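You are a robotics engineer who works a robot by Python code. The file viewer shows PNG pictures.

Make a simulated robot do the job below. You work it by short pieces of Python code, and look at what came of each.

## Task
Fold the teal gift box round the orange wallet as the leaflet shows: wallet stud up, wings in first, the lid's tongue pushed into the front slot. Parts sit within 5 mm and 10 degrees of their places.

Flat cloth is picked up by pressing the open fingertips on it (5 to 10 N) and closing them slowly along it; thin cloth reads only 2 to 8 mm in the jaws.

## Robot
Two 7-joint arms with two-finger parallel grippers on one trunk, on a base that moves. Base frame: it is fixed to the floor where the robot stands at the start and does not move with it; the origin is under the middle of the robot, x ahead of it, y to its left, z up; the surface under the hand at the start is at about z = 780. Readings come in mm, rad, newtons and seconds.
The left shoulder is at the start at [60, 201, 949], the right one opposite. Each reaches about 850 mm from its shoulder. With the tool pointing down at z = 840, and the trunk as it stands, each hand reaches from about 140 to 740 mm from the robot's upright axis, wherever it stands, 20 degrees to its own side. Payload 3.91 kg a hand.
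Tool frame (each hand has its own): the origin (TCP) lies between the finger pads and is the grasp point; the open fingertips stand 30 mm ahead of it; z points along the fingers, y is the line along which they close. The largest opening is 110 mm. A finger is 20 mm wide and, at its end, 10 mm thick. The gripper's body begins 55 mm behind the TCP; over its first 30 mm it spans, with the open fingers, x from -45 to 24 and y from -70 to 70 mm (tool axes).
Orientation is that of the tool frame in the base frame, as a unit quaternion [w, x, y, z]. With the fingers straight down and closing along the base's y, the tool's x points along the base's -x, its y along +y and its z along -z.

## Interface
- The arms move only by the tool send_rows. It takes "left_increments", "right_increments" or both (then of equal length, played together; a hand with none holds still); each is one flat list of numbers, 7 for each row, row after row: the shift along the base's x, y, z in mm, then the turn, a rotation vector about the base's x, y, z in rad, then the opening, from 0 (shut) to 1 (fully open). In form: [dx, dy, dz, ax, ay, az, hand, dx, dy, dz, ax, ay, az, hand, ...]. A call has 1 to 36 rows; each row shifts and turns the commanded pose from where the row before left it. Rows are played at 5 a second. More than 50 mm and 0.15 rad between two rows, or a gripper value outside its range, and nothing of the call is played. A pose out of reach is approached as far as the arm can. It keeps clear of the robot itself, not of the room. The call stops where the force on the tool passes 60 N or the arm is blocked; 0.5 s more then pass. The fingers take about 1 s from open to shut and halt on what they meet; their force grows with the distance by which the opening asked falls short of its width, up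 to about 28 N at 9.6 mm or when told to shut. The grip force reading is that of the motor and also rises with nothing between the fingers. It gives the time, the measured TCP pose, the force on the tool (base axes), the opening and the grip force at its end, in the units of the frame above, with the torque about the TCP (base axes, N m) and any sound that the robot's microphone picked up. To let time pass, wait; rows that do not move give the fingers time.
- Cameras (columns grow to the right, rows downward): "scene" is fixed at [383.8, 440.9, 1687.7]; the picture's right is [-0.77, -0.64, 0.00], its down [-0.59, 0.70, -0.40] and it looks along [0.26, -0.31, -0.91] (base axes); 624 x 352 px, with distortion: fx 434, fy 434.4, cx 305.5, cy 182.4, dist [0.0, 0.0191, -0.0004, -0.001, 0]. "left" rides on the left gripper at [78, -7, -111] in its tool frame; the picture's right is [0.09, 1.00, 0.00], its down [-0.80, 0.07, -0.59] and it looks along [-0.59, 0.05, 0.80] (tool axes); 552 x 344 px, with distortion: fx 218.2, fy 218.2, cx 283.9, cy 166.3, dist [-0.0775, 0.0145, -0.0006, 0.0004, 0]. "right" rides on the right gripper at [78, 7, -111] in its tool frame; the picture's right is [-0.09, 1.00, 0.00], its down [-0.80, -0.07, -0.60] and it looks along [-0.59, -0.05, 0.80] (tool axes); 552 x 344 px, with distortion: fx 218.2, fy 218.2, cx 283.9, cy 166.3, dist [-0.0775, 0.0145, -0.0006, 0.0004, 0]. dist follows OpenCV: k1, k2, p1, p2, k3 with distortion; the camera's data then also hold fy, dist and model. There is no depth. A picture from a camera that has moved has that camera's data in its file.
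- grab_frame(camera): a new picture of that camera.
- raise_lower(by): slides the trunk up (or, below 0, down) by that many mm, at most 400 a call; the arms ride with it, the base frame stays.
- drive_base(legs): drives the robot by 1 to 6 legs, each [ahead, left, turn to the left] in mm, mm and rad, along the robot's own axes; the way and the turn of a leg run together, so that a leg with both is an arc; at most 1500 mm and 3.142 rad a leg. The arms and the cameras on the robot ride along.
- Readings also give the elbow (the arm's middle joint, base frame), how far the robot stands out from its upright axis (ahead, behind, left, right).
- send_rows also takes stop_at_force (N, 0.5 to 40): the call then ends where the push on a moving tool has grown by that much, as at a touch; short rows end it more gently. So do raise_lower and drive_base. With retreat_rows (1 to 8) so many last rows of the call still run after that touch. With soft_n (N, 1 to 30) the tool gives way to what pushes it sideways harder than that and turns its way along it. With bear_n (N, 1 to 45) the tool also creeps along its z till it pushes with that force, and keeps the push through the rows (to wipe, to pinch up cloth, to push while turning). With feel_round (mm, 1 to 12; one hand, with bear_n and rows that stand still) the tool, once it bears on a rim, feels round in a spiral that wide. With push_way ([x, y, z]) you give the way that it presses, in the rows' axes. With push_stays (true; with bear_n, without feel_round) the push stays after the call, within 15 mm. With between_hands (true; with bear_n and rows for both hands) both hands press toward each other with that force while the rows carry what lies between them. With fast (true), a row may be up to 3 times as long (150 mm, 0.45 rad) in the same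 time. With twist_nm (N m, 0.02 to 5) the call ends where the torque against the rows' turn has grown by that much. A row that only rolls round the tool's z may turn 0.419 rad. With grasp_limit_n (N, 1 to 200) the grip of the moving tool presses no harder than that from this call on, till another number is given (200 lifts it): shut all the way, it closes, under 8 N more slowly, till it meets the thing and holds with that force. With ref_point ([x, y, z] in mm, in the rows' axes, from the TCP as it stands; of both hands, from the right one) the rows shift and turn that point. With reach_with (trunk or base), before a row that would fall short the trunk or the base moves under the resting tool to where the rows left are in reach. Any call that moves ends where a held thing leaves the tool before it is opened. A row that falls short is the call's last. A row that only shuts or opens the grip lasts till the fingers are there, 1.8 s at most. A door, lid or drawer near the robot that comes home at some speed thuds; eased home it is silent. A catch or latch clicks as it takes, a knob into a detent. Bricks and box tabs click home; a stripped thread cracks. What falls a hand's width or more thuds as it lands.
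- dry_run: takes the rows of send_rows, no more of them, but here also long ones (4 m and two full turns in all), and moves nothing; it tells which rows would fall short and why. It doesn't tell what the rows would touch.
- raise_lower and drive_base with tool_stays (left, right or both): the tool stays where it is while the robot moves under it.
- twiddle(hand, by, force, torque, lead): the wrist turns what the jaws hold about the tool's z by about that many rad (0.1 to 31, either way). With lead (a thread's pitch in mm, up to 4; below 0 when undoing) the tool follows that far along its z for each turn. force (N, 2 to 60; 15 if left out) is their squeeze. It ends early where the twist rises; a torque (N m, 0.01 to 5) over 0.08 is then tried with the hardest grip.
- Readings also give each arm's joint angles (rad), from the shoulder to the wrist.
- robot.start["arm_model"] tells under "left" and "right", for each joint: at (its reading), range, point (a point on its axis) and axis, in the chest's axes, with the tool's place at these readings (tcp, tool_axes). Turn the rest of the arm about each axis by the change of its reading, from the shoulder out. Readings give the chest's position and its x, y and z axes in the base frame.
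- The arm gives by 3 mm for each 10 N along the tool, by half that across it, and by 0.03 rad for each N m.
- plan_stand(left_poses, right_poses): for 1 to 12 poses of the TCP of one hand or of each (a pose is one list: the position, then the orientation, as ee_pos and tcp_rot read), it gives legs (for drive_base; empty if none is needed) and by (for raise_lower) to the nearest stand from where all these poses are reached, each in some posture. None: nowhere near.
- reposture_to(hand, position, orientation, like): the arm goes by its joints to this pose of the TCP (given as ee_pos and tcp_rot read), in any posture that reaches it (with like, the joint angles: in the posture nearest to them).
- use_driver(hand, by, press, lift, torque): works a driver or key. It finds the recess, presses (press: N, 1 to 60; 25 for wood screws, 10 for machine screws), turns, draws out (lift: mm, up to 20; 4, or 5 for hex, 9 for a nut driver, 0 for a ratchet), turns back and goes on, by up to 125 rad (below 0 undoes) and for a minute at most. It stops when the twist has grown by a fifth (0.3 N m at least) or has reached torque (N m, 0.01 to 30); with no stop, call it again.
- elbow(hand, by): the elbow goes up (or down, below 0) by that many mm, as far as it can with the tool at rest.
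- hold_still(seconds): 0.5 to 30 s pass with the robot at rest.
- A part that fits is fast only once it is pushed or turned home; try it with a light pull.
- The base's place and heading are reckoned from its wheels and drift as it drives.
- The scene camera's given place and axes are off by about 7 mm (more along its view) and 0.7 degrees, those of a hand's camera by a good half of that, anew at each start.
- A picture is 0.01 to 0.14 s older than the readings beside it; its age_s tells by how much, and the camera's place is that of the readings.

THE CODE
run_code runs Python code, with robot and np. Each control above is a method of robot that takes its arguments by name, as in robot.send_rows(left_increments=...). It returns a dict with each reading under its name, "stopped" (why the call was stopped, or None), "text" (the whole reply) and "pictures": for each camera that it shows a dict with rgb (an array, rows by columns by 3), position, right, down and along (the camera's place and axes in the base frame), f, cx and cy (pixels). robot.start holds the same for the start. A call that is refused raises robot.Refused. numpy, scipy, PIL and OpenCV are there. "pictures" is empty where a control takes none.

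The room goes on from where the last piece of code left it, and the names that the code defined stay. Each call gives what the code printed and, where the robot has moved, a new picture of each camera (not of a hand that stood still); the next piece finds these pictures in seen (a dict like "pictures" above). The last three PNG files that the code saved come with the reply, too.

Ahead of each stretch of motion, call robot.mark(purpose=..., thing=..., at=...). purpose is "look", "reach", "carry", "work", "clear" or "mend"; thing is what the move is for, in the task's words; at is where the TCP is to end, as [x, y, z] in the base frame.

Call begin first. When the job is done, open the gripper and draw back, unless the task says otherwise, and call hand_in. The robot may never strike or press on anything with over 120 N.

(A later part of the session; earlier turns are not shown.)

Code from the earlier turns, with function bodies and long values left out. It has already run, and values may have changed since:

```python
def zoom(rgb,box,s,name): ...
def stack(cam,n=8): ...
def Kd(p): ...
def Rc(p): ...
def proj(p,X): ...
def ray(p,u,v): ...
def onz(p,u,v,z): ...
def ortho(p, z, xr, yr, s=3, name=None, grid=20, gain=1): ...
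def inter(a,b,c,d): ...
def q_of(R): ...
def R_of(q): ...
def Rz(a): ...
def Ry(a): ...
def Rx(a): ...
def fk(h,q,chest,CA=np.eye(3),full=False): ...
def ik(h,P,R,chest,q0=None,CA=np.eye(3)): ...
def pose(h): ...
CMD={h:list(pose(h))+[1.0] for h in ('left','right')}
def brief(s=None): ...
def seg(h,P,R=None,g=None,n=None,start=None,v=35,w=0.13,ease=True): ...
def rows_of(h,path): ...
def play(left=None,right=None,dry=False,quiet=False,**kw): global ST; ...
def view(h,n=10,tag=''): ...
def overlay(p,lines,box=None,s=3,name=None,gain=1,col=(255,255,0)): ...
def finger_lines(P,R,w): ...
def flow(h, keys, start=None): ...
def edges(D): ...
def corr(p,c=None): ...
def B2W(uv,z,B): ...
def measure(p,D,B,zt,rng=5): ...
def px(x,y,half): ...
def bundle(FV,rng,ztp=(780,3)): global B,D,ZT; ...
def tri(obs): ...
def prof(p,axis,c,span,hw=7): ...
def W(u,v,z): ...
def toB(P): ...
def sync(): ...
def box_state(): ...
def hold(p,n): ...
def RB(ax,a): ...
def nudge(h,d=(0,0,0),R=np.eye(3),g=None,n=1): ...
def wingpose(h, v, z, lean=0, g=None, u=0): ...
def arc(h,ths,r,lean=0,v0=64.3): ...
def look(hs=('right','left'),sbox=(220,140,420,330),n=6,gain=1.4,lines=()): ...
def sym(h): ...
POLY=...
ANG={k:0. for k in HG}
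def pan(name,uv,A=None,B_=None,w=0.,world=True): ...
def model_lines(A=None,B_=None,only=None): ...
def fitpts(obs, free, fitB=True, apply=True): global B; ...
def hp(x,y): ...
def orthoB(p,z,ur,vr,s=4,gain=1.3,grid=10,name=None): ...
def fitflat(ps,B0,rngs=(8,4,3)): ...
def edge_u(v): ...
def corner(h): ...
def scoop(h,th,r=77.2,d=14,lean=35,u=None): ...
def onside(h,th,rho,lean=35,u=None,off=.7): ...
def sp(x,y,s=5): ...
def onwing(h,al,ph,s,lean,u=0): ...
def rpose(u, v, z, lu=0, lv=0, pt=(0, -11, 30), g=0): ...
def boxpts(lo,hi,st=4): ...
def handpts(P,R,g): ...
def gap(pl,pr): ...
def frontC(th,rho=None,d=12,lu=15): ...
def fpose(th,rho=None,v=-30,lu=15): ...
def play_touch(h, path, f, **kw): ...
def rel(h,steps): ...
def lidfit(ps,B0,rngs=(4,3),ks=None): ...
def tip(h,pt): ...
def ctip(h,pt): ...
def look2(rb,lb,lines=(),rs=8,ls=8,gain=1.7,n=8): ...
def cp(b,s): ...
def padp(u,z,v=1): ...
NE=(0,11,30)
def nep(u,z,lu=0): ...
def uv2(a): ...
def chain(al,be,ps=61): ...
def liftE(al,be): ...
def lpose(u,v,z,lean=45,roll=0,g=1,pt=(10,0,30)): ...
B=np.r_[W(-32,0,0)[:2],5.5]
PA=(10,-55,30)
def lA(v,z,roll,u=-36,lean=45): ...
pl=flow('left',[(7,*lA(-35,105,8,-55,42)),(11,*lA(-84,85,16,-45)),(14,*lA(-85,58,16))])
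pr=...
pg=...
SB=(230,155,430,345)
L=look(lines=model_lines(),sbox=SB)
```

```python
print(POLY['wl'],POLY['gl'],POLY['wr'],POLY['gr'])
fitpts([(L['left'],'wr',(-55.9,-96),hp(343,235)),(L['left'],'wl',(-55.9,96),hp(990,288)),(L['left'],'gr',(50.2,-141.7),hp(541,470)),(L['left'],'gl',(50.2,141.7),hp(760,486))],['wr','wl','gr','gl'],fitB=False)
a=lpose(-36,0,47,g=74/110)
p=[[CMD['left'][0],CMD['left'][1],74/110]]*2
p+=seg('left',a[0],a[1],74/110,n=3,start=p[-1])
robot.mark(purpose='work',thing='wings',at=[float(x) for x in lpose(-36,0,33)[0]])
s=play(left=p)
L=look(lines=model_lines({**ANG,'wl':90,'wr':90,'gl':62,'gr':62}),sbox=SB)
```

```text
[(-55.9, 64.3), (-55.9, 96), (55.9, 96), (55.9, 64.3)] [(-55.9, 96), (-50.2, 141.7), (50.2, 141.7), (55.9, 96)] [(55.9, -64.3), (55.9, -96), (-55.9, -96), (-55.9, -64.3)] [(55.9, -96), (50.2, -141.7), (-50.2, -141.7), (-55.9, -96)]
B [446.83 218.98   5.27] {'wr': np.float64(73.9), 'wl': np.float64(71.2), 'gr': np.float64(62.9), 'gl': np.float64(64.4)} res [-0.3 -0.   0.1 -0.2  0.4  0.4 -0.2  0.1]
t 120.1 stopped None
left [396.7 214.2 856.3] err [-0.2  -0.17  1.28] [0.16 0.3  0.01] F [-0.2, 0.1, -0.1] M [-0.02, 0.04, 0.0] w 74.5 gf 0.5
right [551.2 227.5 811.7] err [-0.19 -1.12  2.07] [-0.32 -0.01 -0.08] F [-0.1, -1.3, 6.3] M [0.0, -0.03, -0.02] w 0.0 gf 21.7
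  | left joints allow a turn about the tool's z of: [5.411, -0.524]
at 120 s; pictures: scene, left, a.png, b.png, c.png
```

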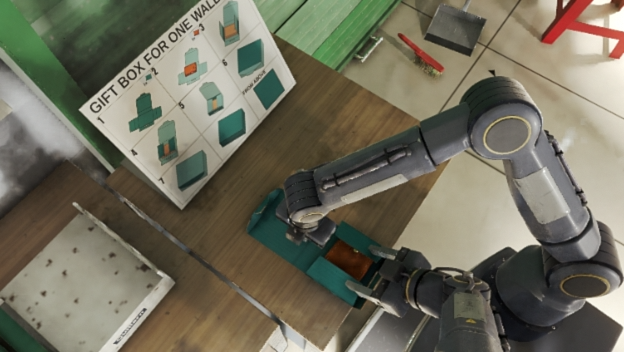

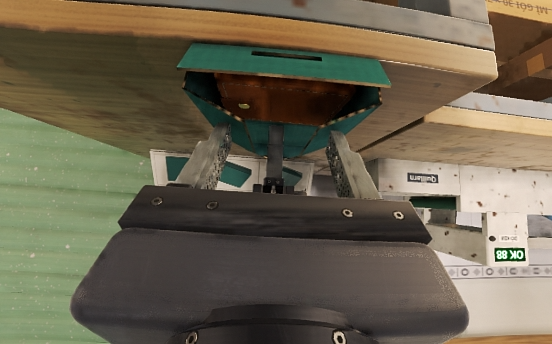

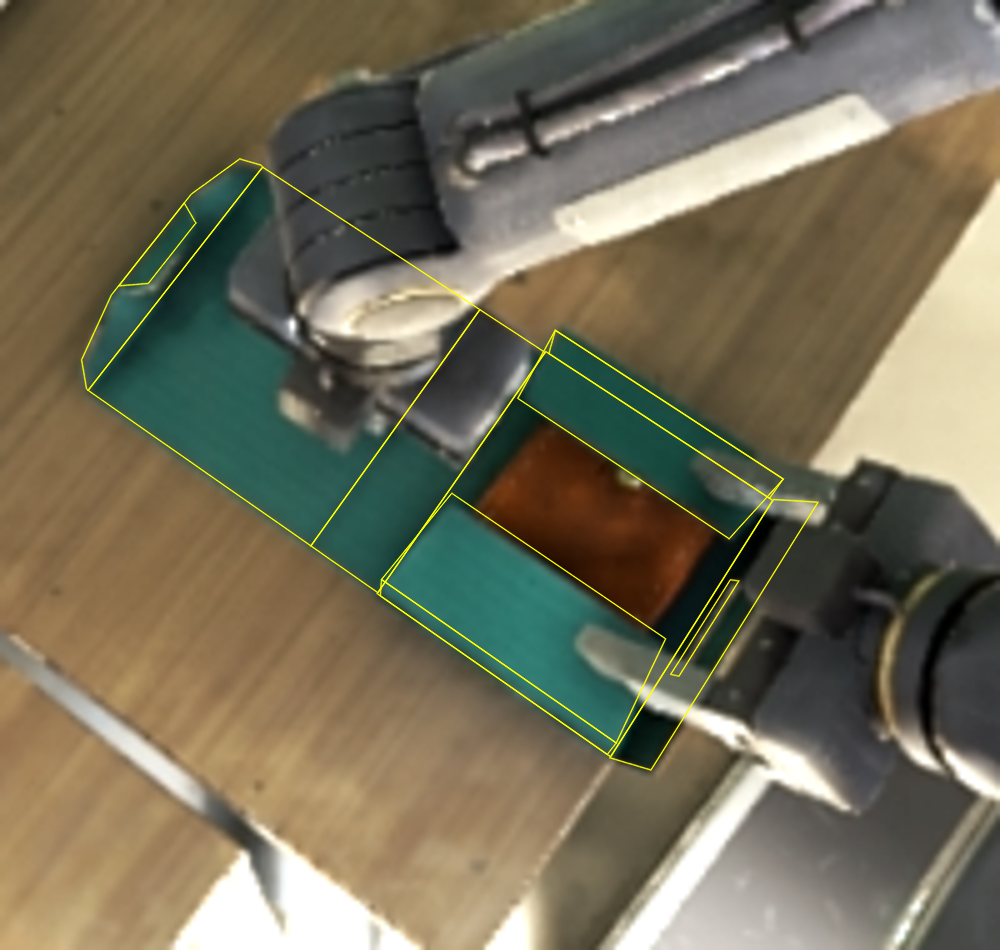

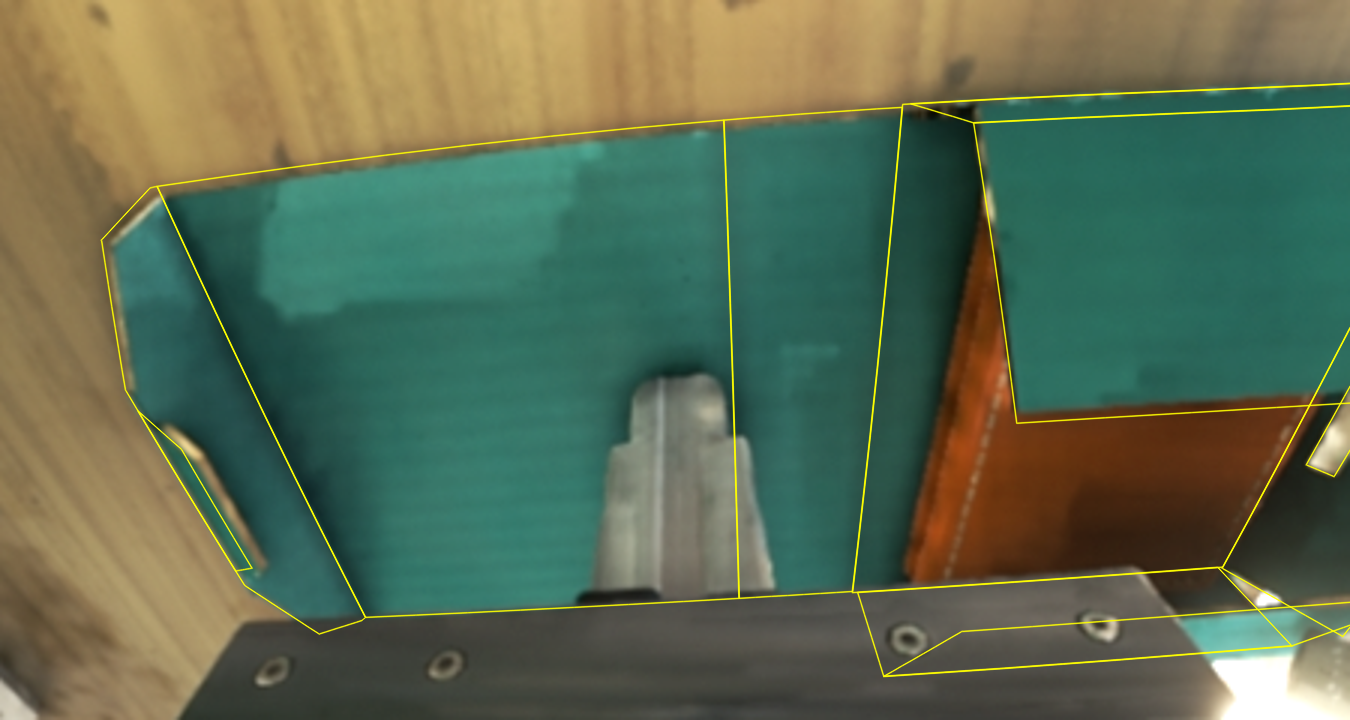

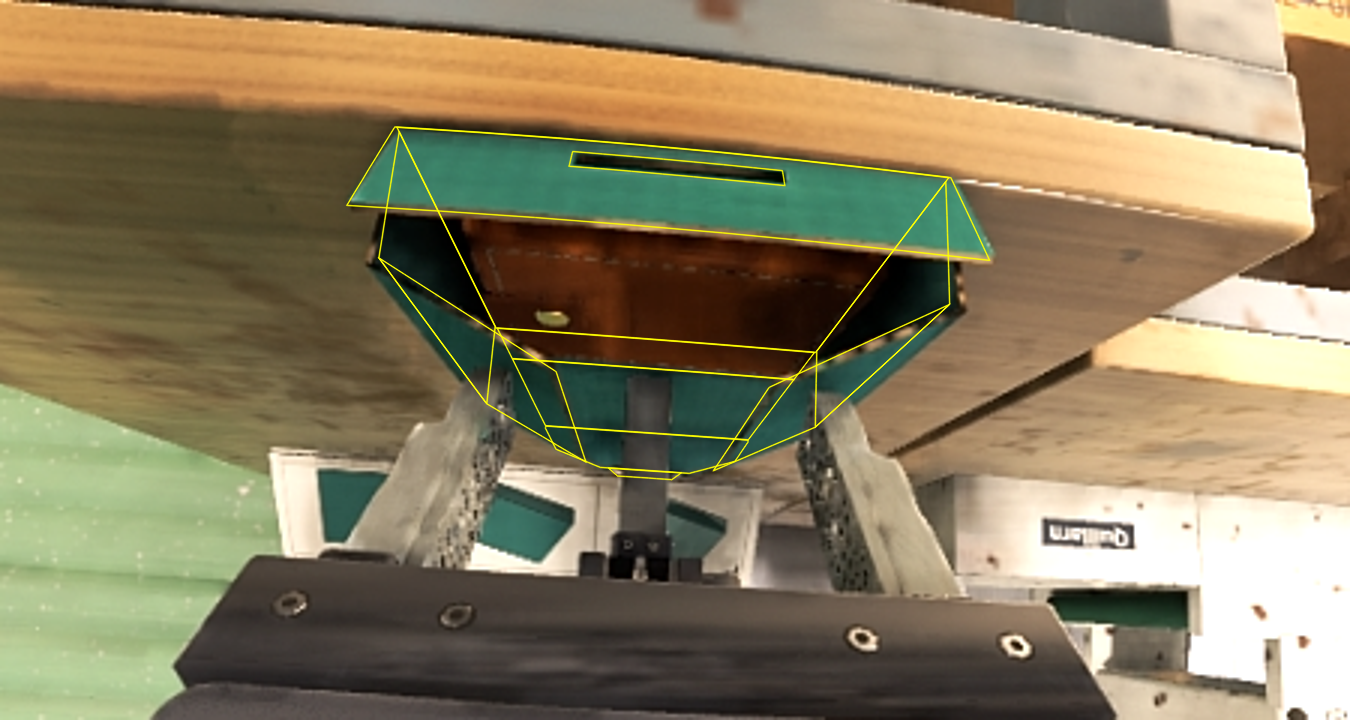

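```python
a=lpose(-36,0,32,g=62/110)
p=seg('left',a[0],a[1],62/110,n=5,start=[CMD['left'][0],CMD['left'][1],62/110])
s=play(left=hold(p,1))
L=look(lines=model_lines({**ANG,'wl':90,'wr':90,'gl':90,'gr':90}),sbox=SB)
print(tip('left',(10,-31,30)),tip('left',(10,31,30)))
```

```text
t 121.4 stopped None
left [397.2 214.6 841.3] err [0.3  0.23 1.28] [ 0.25  0.2  -0.2 ] F [1.0, -0.1, 0.6] M [-0.01, -0.02, 0.04] w 62.4 gf 0.1
right [551.2 227.5 811.7] err [-0.19 -1.12  2.07] [-0.32 -0.01 -0.08] F [0.9, -0.8, 6.1] M [-0.01, 0.02, -0.01] w 0.0 gf 22.0
  | left joints allow a turn about the tool's z of: [5.411, -0.524]
[-35.88 -30.72  33.2 ] [-35.66  31.28  33.48]
at 121 s; pictures: scene, left, a.png, b.png, c.png
```

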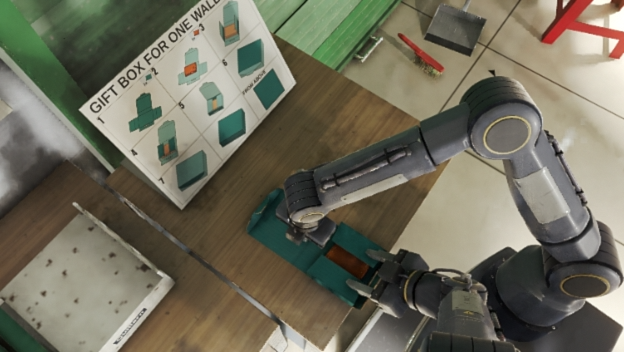

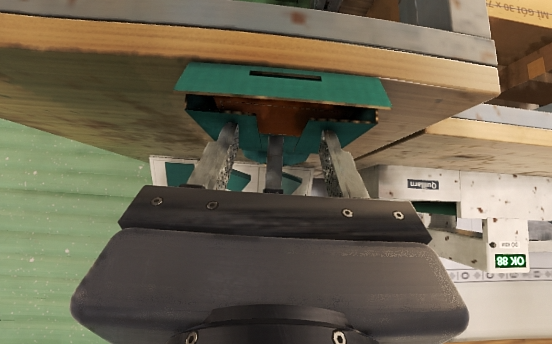

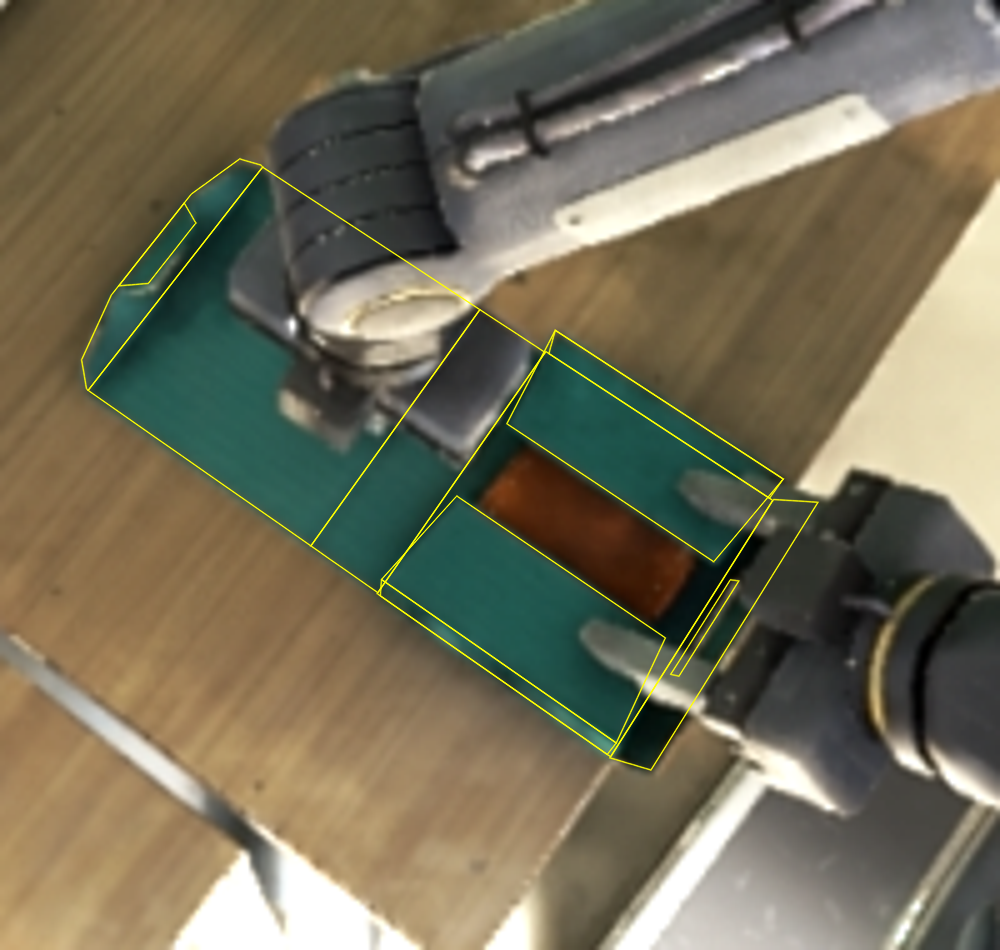

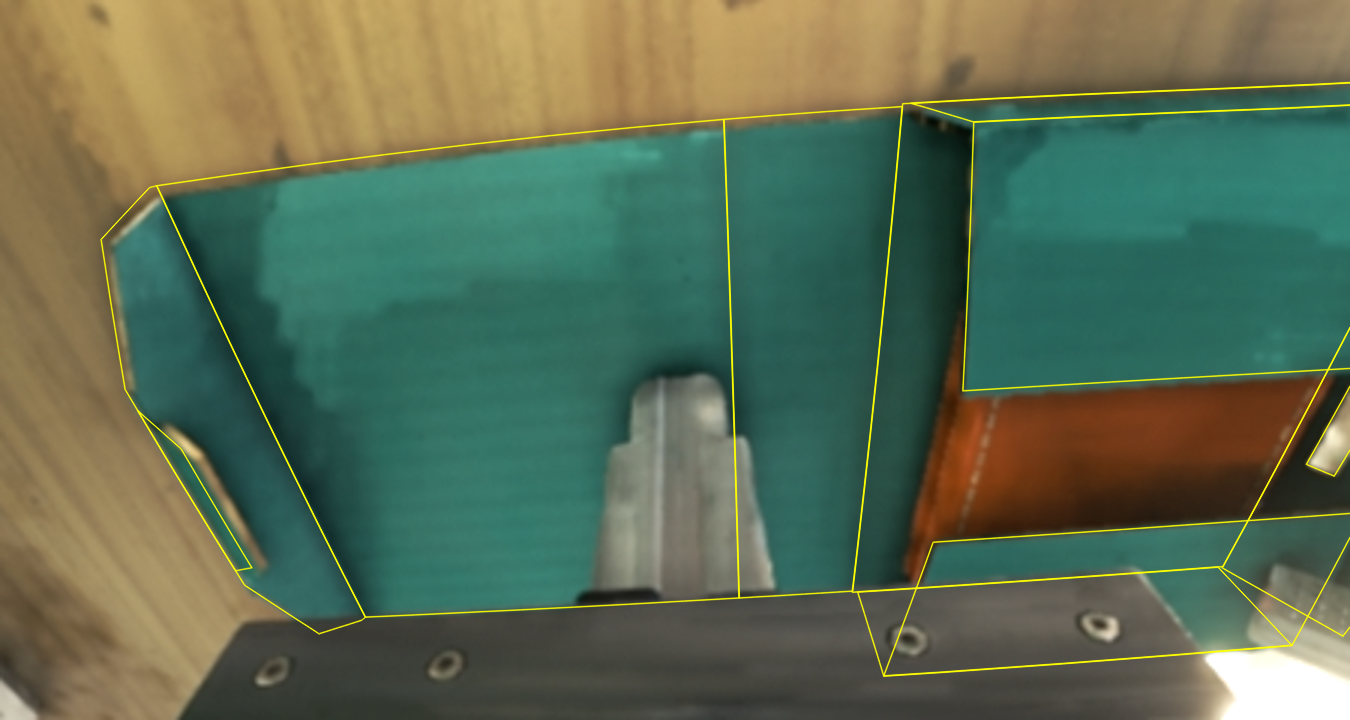

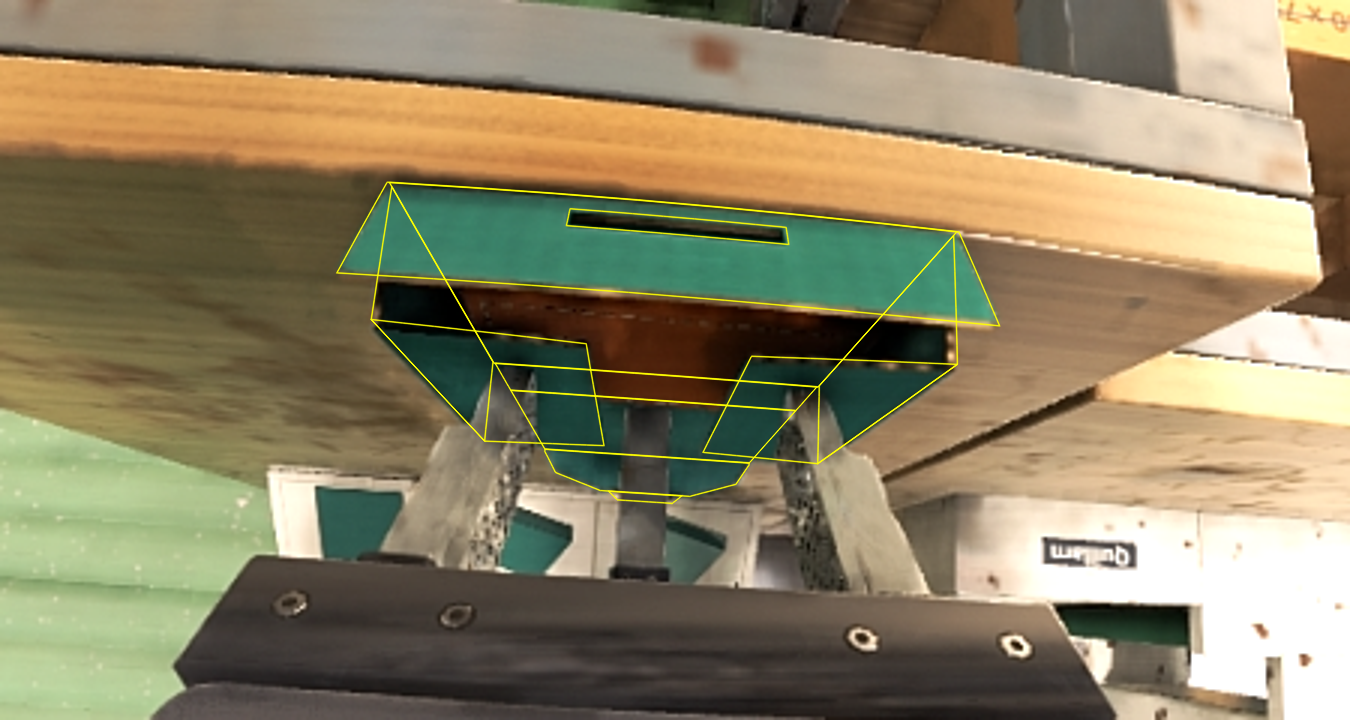

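```python
ANG.update(wl=92,wr=92,gl=88,gr=88)
print(ctip('right',NE))
ks=[(2,*nep(92,20)),(4,*nep(140,42)),(6,*nep(200,46)),(8,*nep(226,36)),(10,*nep(225,10)),(11,*nep(224.5,3.5))]
pr=flow('right',ks)
for p in pr: print(toB(p[0]+p[1]@np.array(NE,float)).round(1))
play(right=pr,dry=True)
robot.mark(purpose='reach',thing='lid',at=[float(x) for x in pr[-1][0]])
s=play(right=pr)
L=look(lines=model_lines(),sbox=SB)
print(tip('right',NE))
```

```text
[94.  0. -0.]
[92.4  0.6 10.3]
[92.3  1.5 20.9]
[109.7   1.8  33.7]
[140.3   1.5  42.9]
[172.4   1.5  45.7]
[200.3   1.5  46.9]
[217.8   1.5  43.7]
[226.3   1.5  36.9]
[225.9   1.5  24.2]
[225.3   1.5  10.9]
[224.8   1.5   4.4]
every row is in reach
t 123.9 stopped None
left [397.2 214.2 840.9] err [ 0.3  -0.17  0.88] [0.16 0.3  0.01] F [-0.1, 0.4, 0.4] M [0.0, -0.03, -0.02] w 62.5 gf 0.0
right [680.4 241.3 814.8] err [-1.1  -0.83  0.77] [-0.32 -0.01 -0.16] F [0.4, -0.1, -0.1] M [-0.02, 0.01, -0.02] w 0.0 gf 21.9
  | right joints allow a turn about the tool's z of: [4.363, -2.094]
[223.62   0.64   5.17]
at 124 s; pictures: scene, right, a.png, b.png, c.png
```

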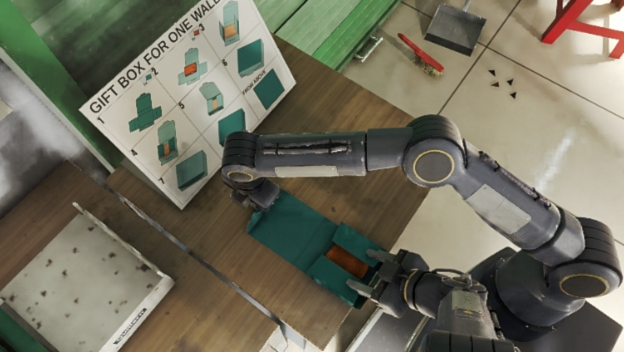

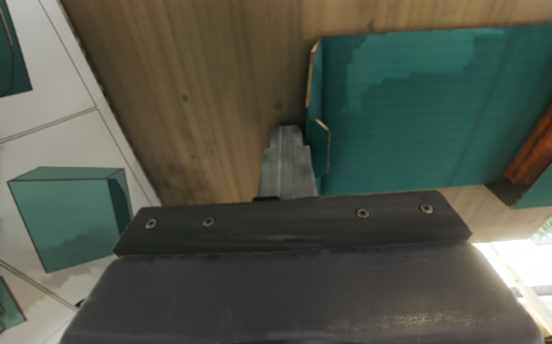

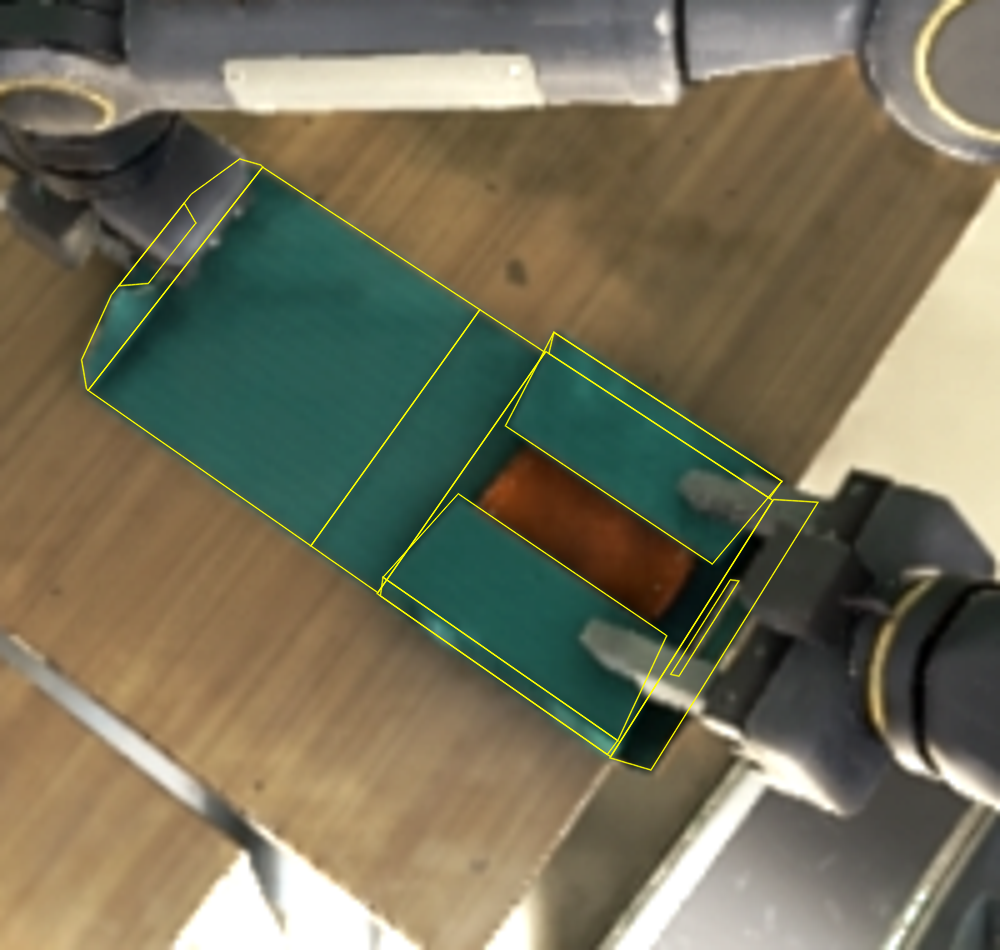

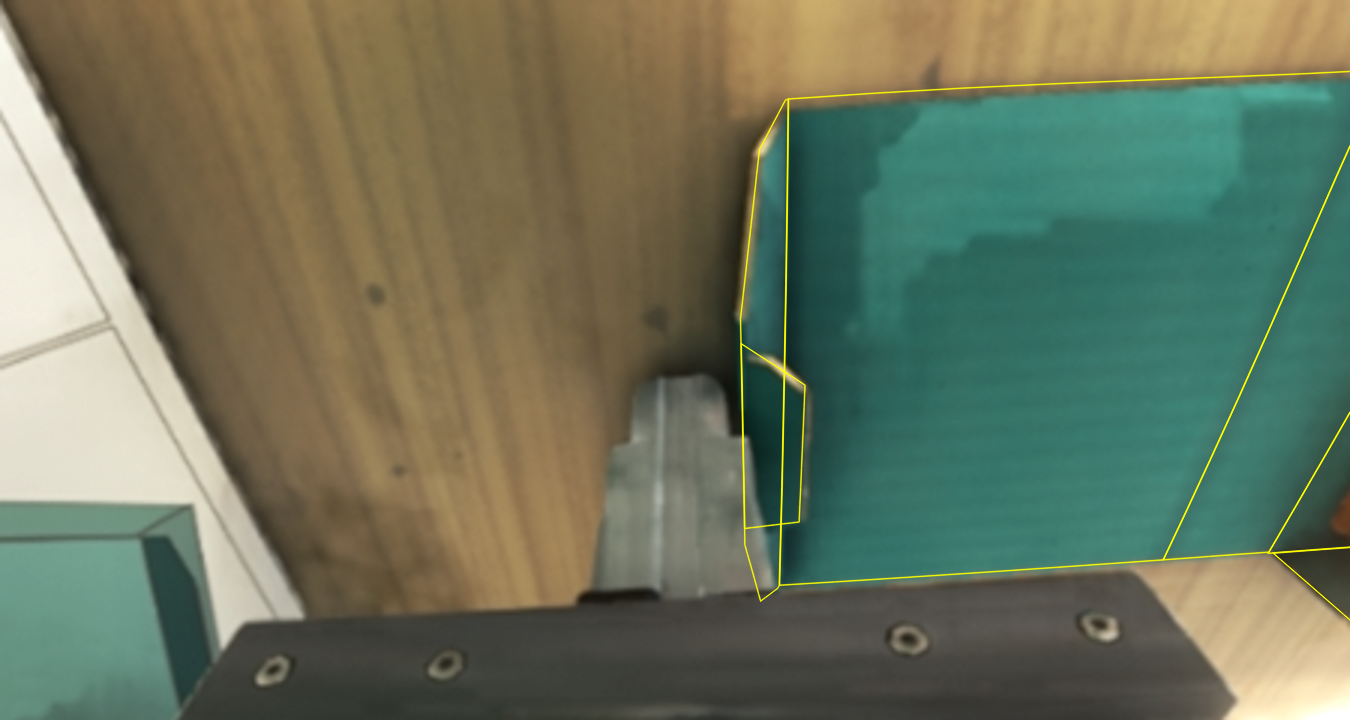

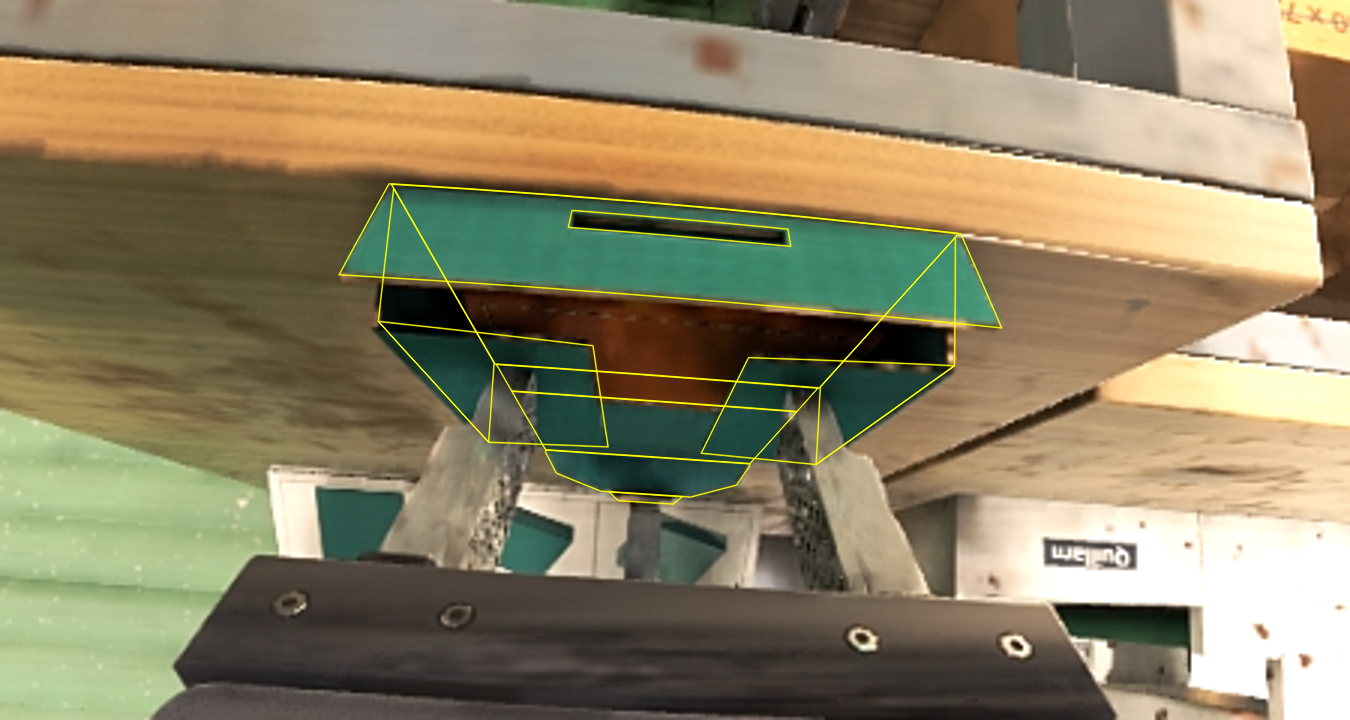

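```python
pts=[(0,0),(2.5,1.5),(6,4),(11,8),(16,11),(21,14),(25,17)]
pr=[nep(*(liftE(*q)+[-1.6,0])) for q in pts]
for p in pr: print(toB(p[0]+p[1]@np.array(NE,float)).round(1))
robot.mark(purpose='work',thing='lid',at=[float(x) for x in pr[-1][0]])
s=play(right=pr)
L=look(lines=model_lines({**ANG,'bk':25,'lid':17}),sbox=SB)
print(tip('right',NE))
```

```text
[220.9   1.5   4.7]
[219.1   1.5  15.2]
[215.    1.5  30.5]
[206.1   1.5  52.4]
[195.6   1.5  70.8]
[184.2   1.5  87.5]
[172.9   1.5 101.4]
t 125.7 stopped None
left [397.1 214.1 840.9] err [ 0.2  -0.27  0.88] [0.16 0.3  0.01] F [-0.7, 0.6, 0.5] M [-0.03, 0.02, 0.0] w 62.5 gf 0.0
right [627.9 236.5 911.4] err [-1.9  -0.86  0.34] [-0.4 -0.1 -0. ] F [1.2, -0.9, 0.1] M [-0.04, 0.02, -0.03] w 0.0 gf 22.2
  | right joints allow a turn about the tool's z of: [4.363, -2.269]
[170.94   0.6  101.75]
at 126 s; pictures: scene, right, a.png, b.png, c.png
```

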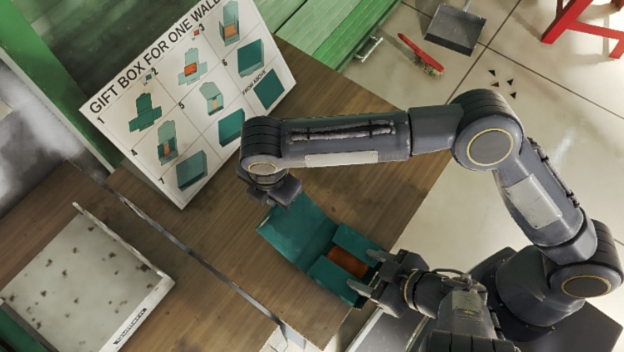

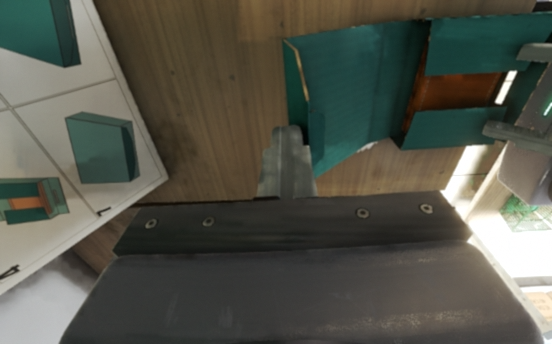

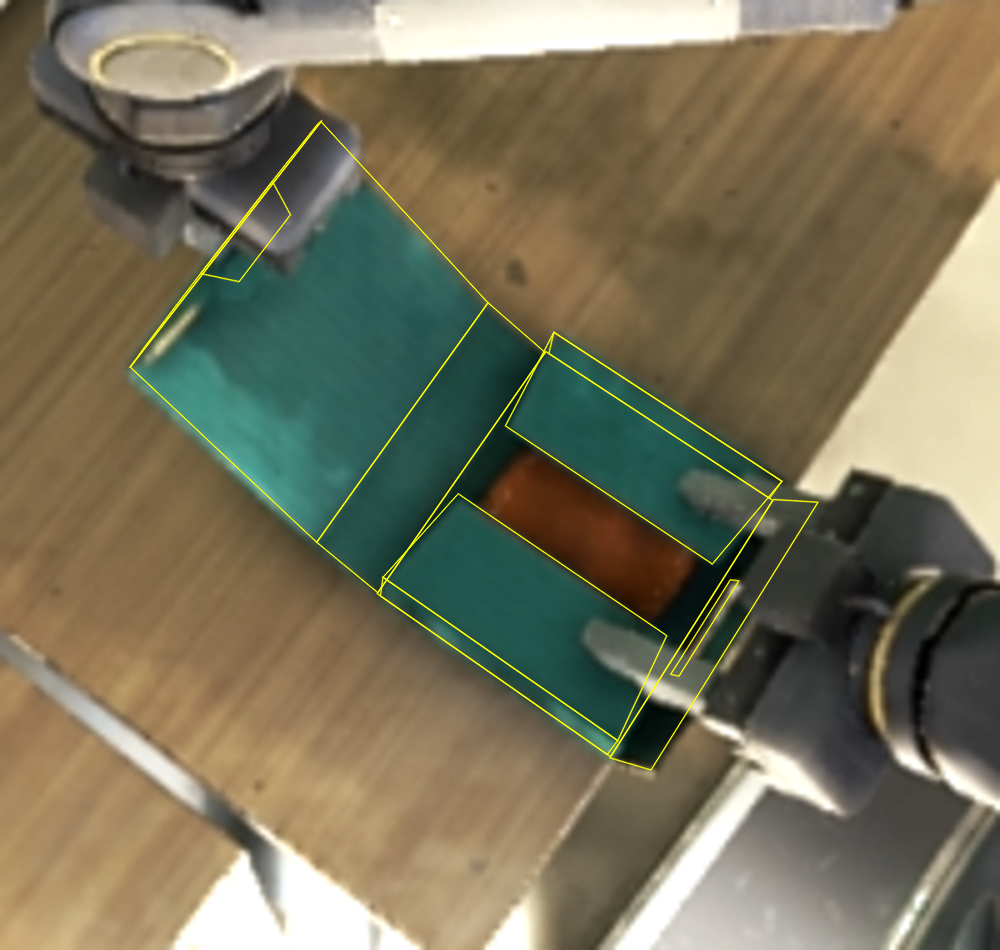

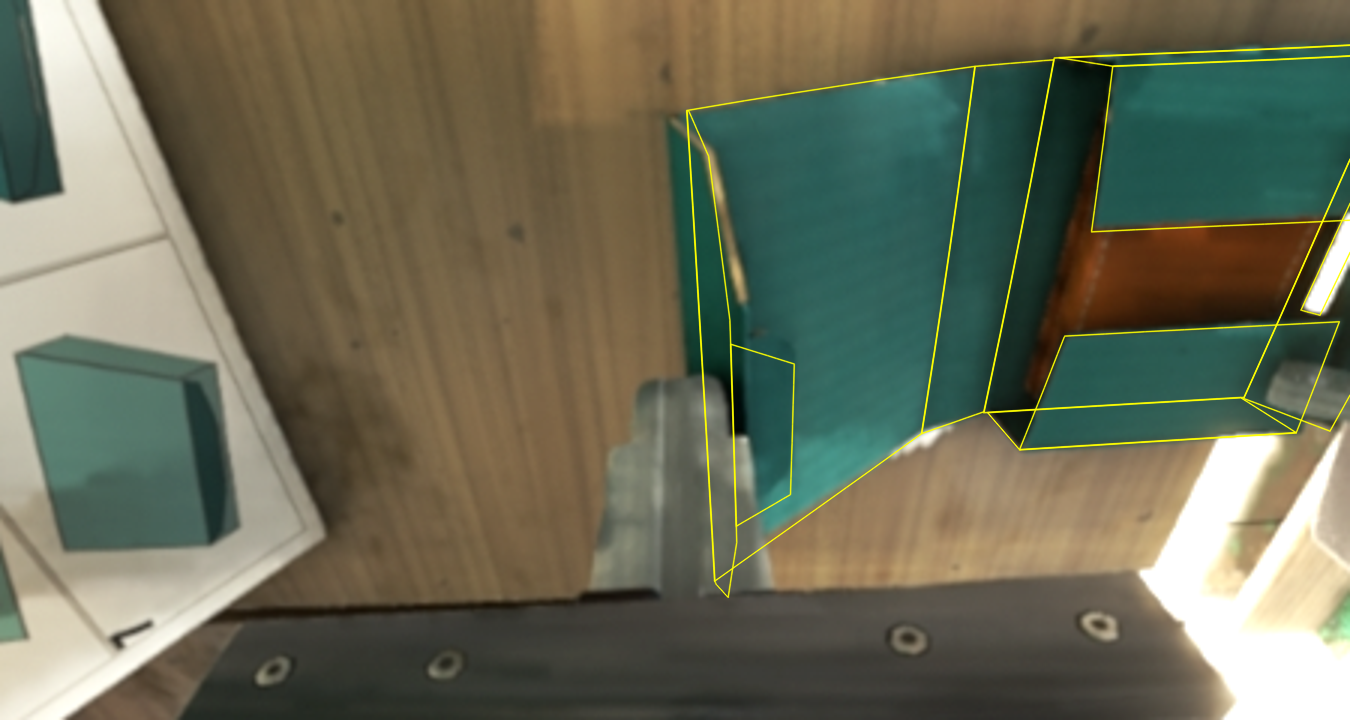

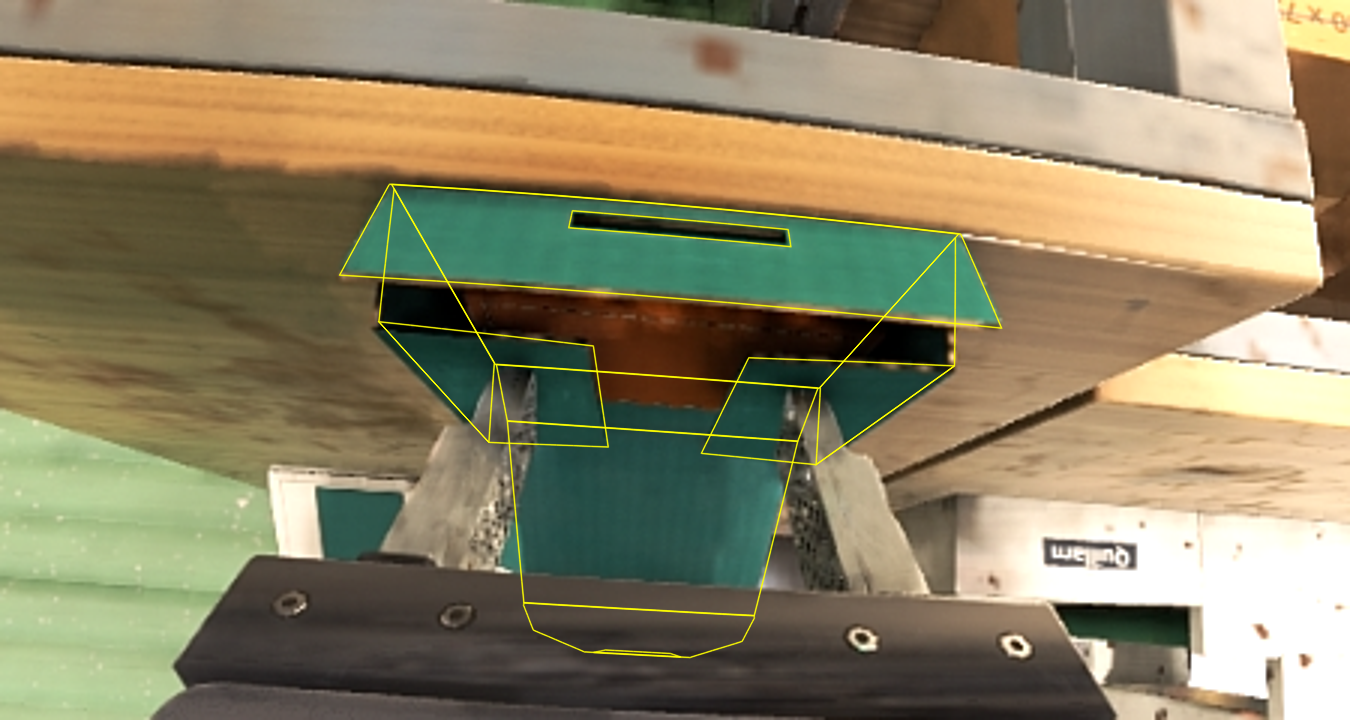

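```python
print(POLY['flap'],POLY['lid'],POLY['tg'])
fitpts([(L['right'],'lid',(209.6,-64.3),hp(672,117)),(L['right'],'flap',(234.4,-28.5),hp(742,300)),(L['scene'],'lid',(209.6,64.3),sp(128,372))],['bk','lid','flap'],fitB=False)
print(chain(ANG['bk'],ANG['lid'],ANG['flap']))
L=look2((270,10,450,160),(200,80,360,220),lines=model_lines(),rs=7,ls=6)
```

```text
[(209.6, 63.8), (211.1, 63.8), (224.3, 57), (234.4, 28.5), (234.4, -28.5), (224.3, -57), (211.1, -63.8), (209.6, -63.8)] [(91.7, 63.8), (209.6, 63.8), (209.6, -63.8), (91.7, -63.8)] [(234.4, 23.4), (248, 16.9), (248, -16.9), (234.4, -23.4)]
B [446.83 218.98   5.27] {'bk': np.float64(37.6), 'lid': np.float64(0.1), 'flap': np.float64(194.4)} res [  1.9  -3.1   2.  -15.2  -0.5  -1.3]
(array([84.38, 21.48]), array([177.73,  93.67]), array([162.51,  74.09]))
at 126 s; pictures: a.png, b.png, c.png
```

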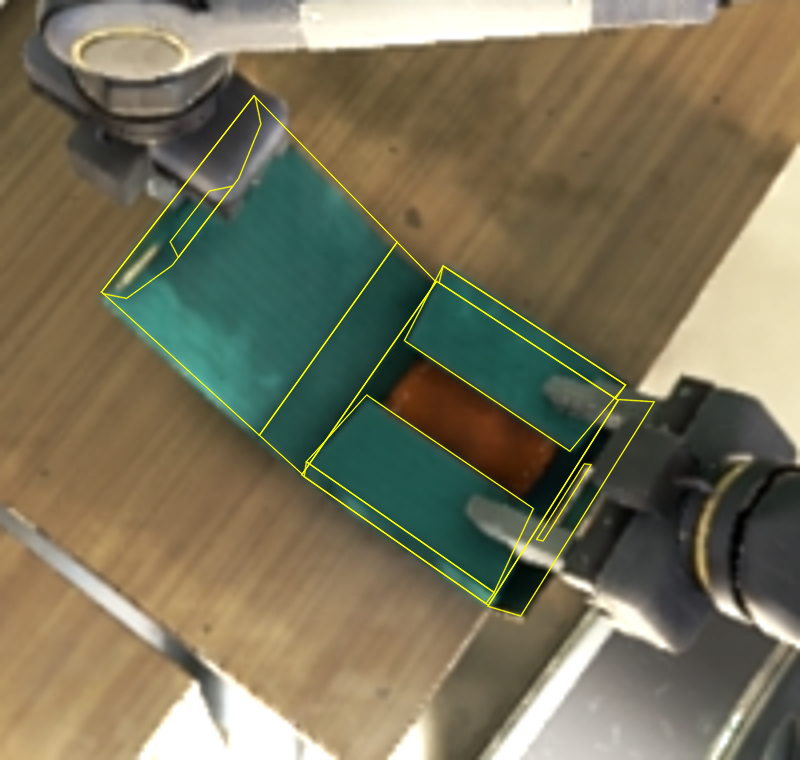

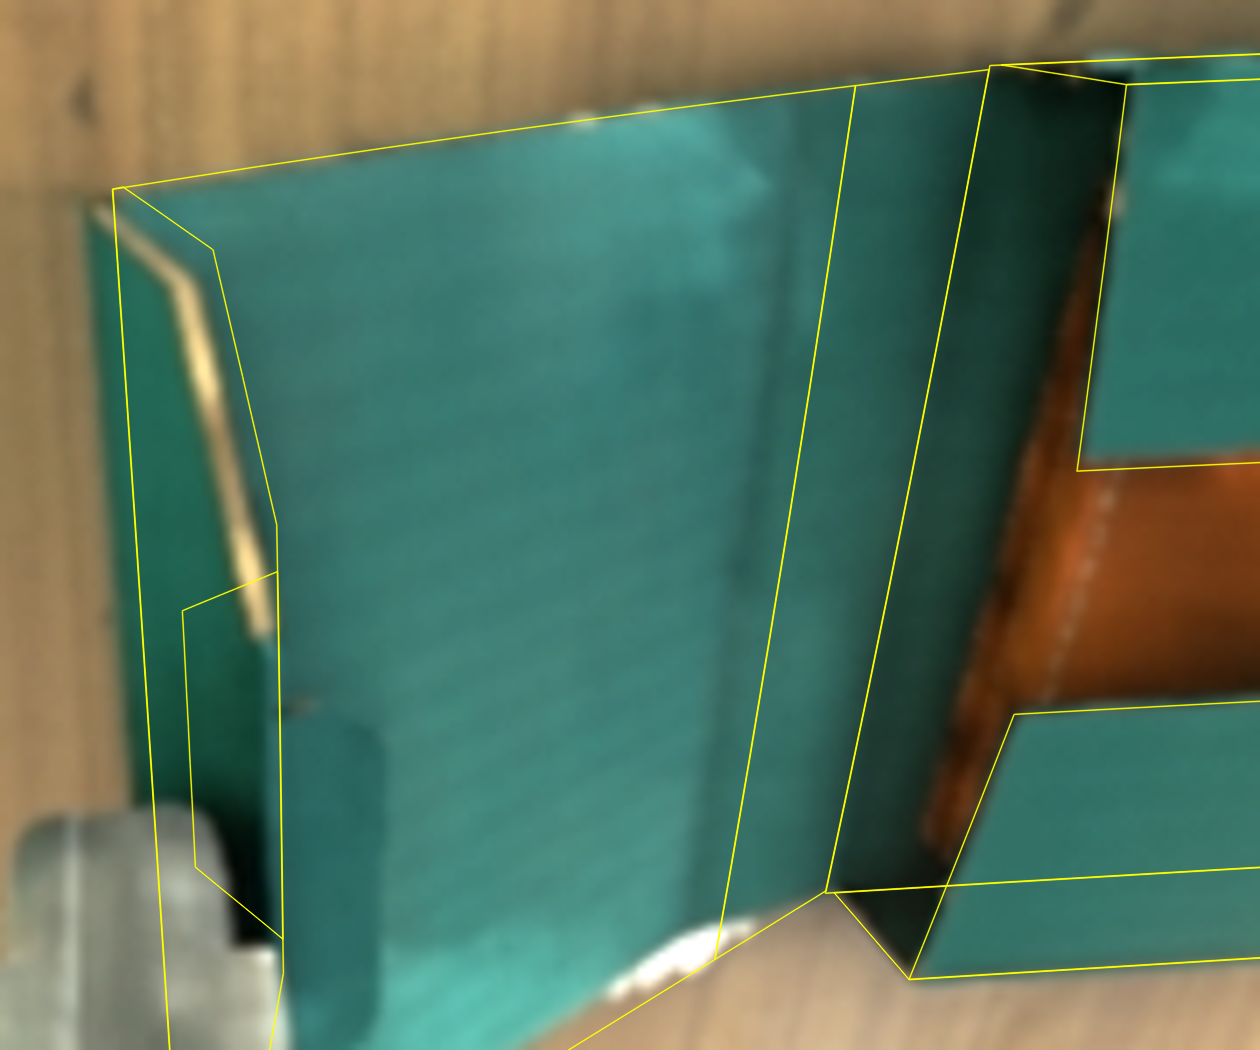

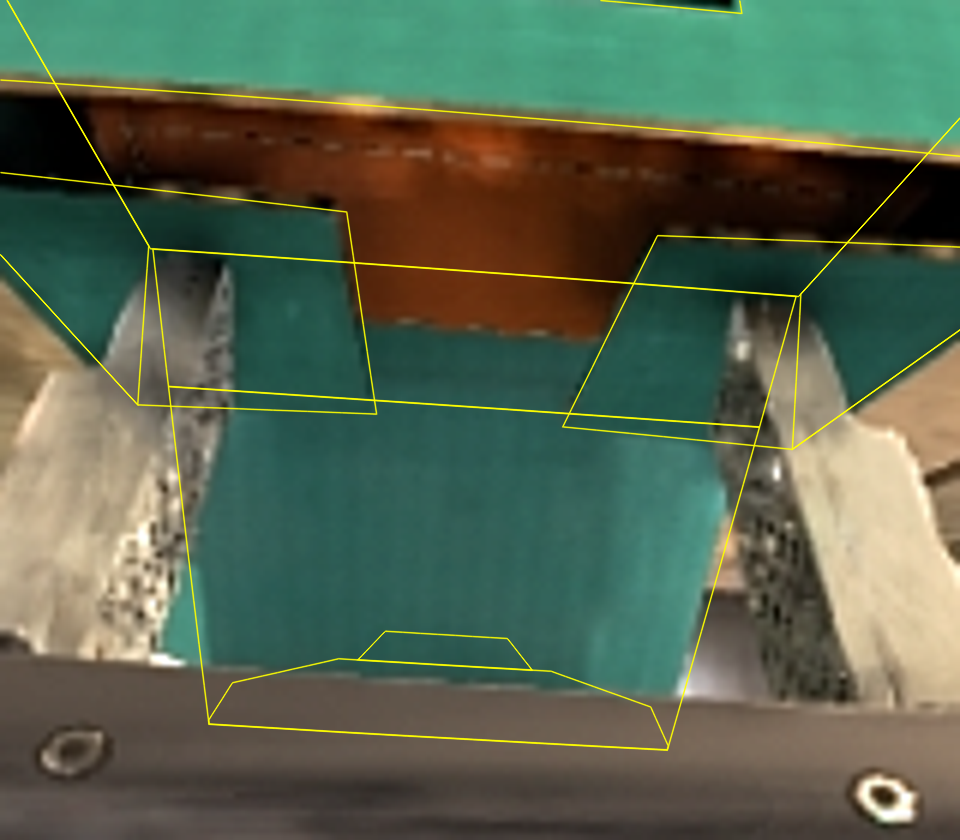

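```python
ANG.update(bk=22,lid=18,flap=75)
c=cp((270,10),7)
fitpts([(L['right'],'lid',(209.6,-63.8),c(95,205)),(L['right'],'flap',(224.3,-57),c(185,285)),(L['right'],'flap',(234.4,-28.5),c(260,635)),(L['right'],'lid',(91.7,-63.8),c(800,97)),(L['right'],'lid',(91.7,63.8),c(685,935))],['bk','lid','flap'],fitB=False)
print(chain(ANG['bk'],ANG['lid'],ANG['flap']))
overlay(corr(L['right']),model_lines(),(270,10,450,160),7,'b.png',1.7)
```

```text
B [446.83 218.98   5.27] {'bk': np.float64(24.1), 'lid': np.float64(15.3), 'flap': np.float64(81.0)} res [-0.7 -2.7 -0.1 -0.3  0.4  1.3  0.2 -1.8 -1.   0.7]
(array([88.51, 14.59]), array([179.67,  89.51]), array([167.11, 110.89]))
at 126 s; pictures: b.png
```

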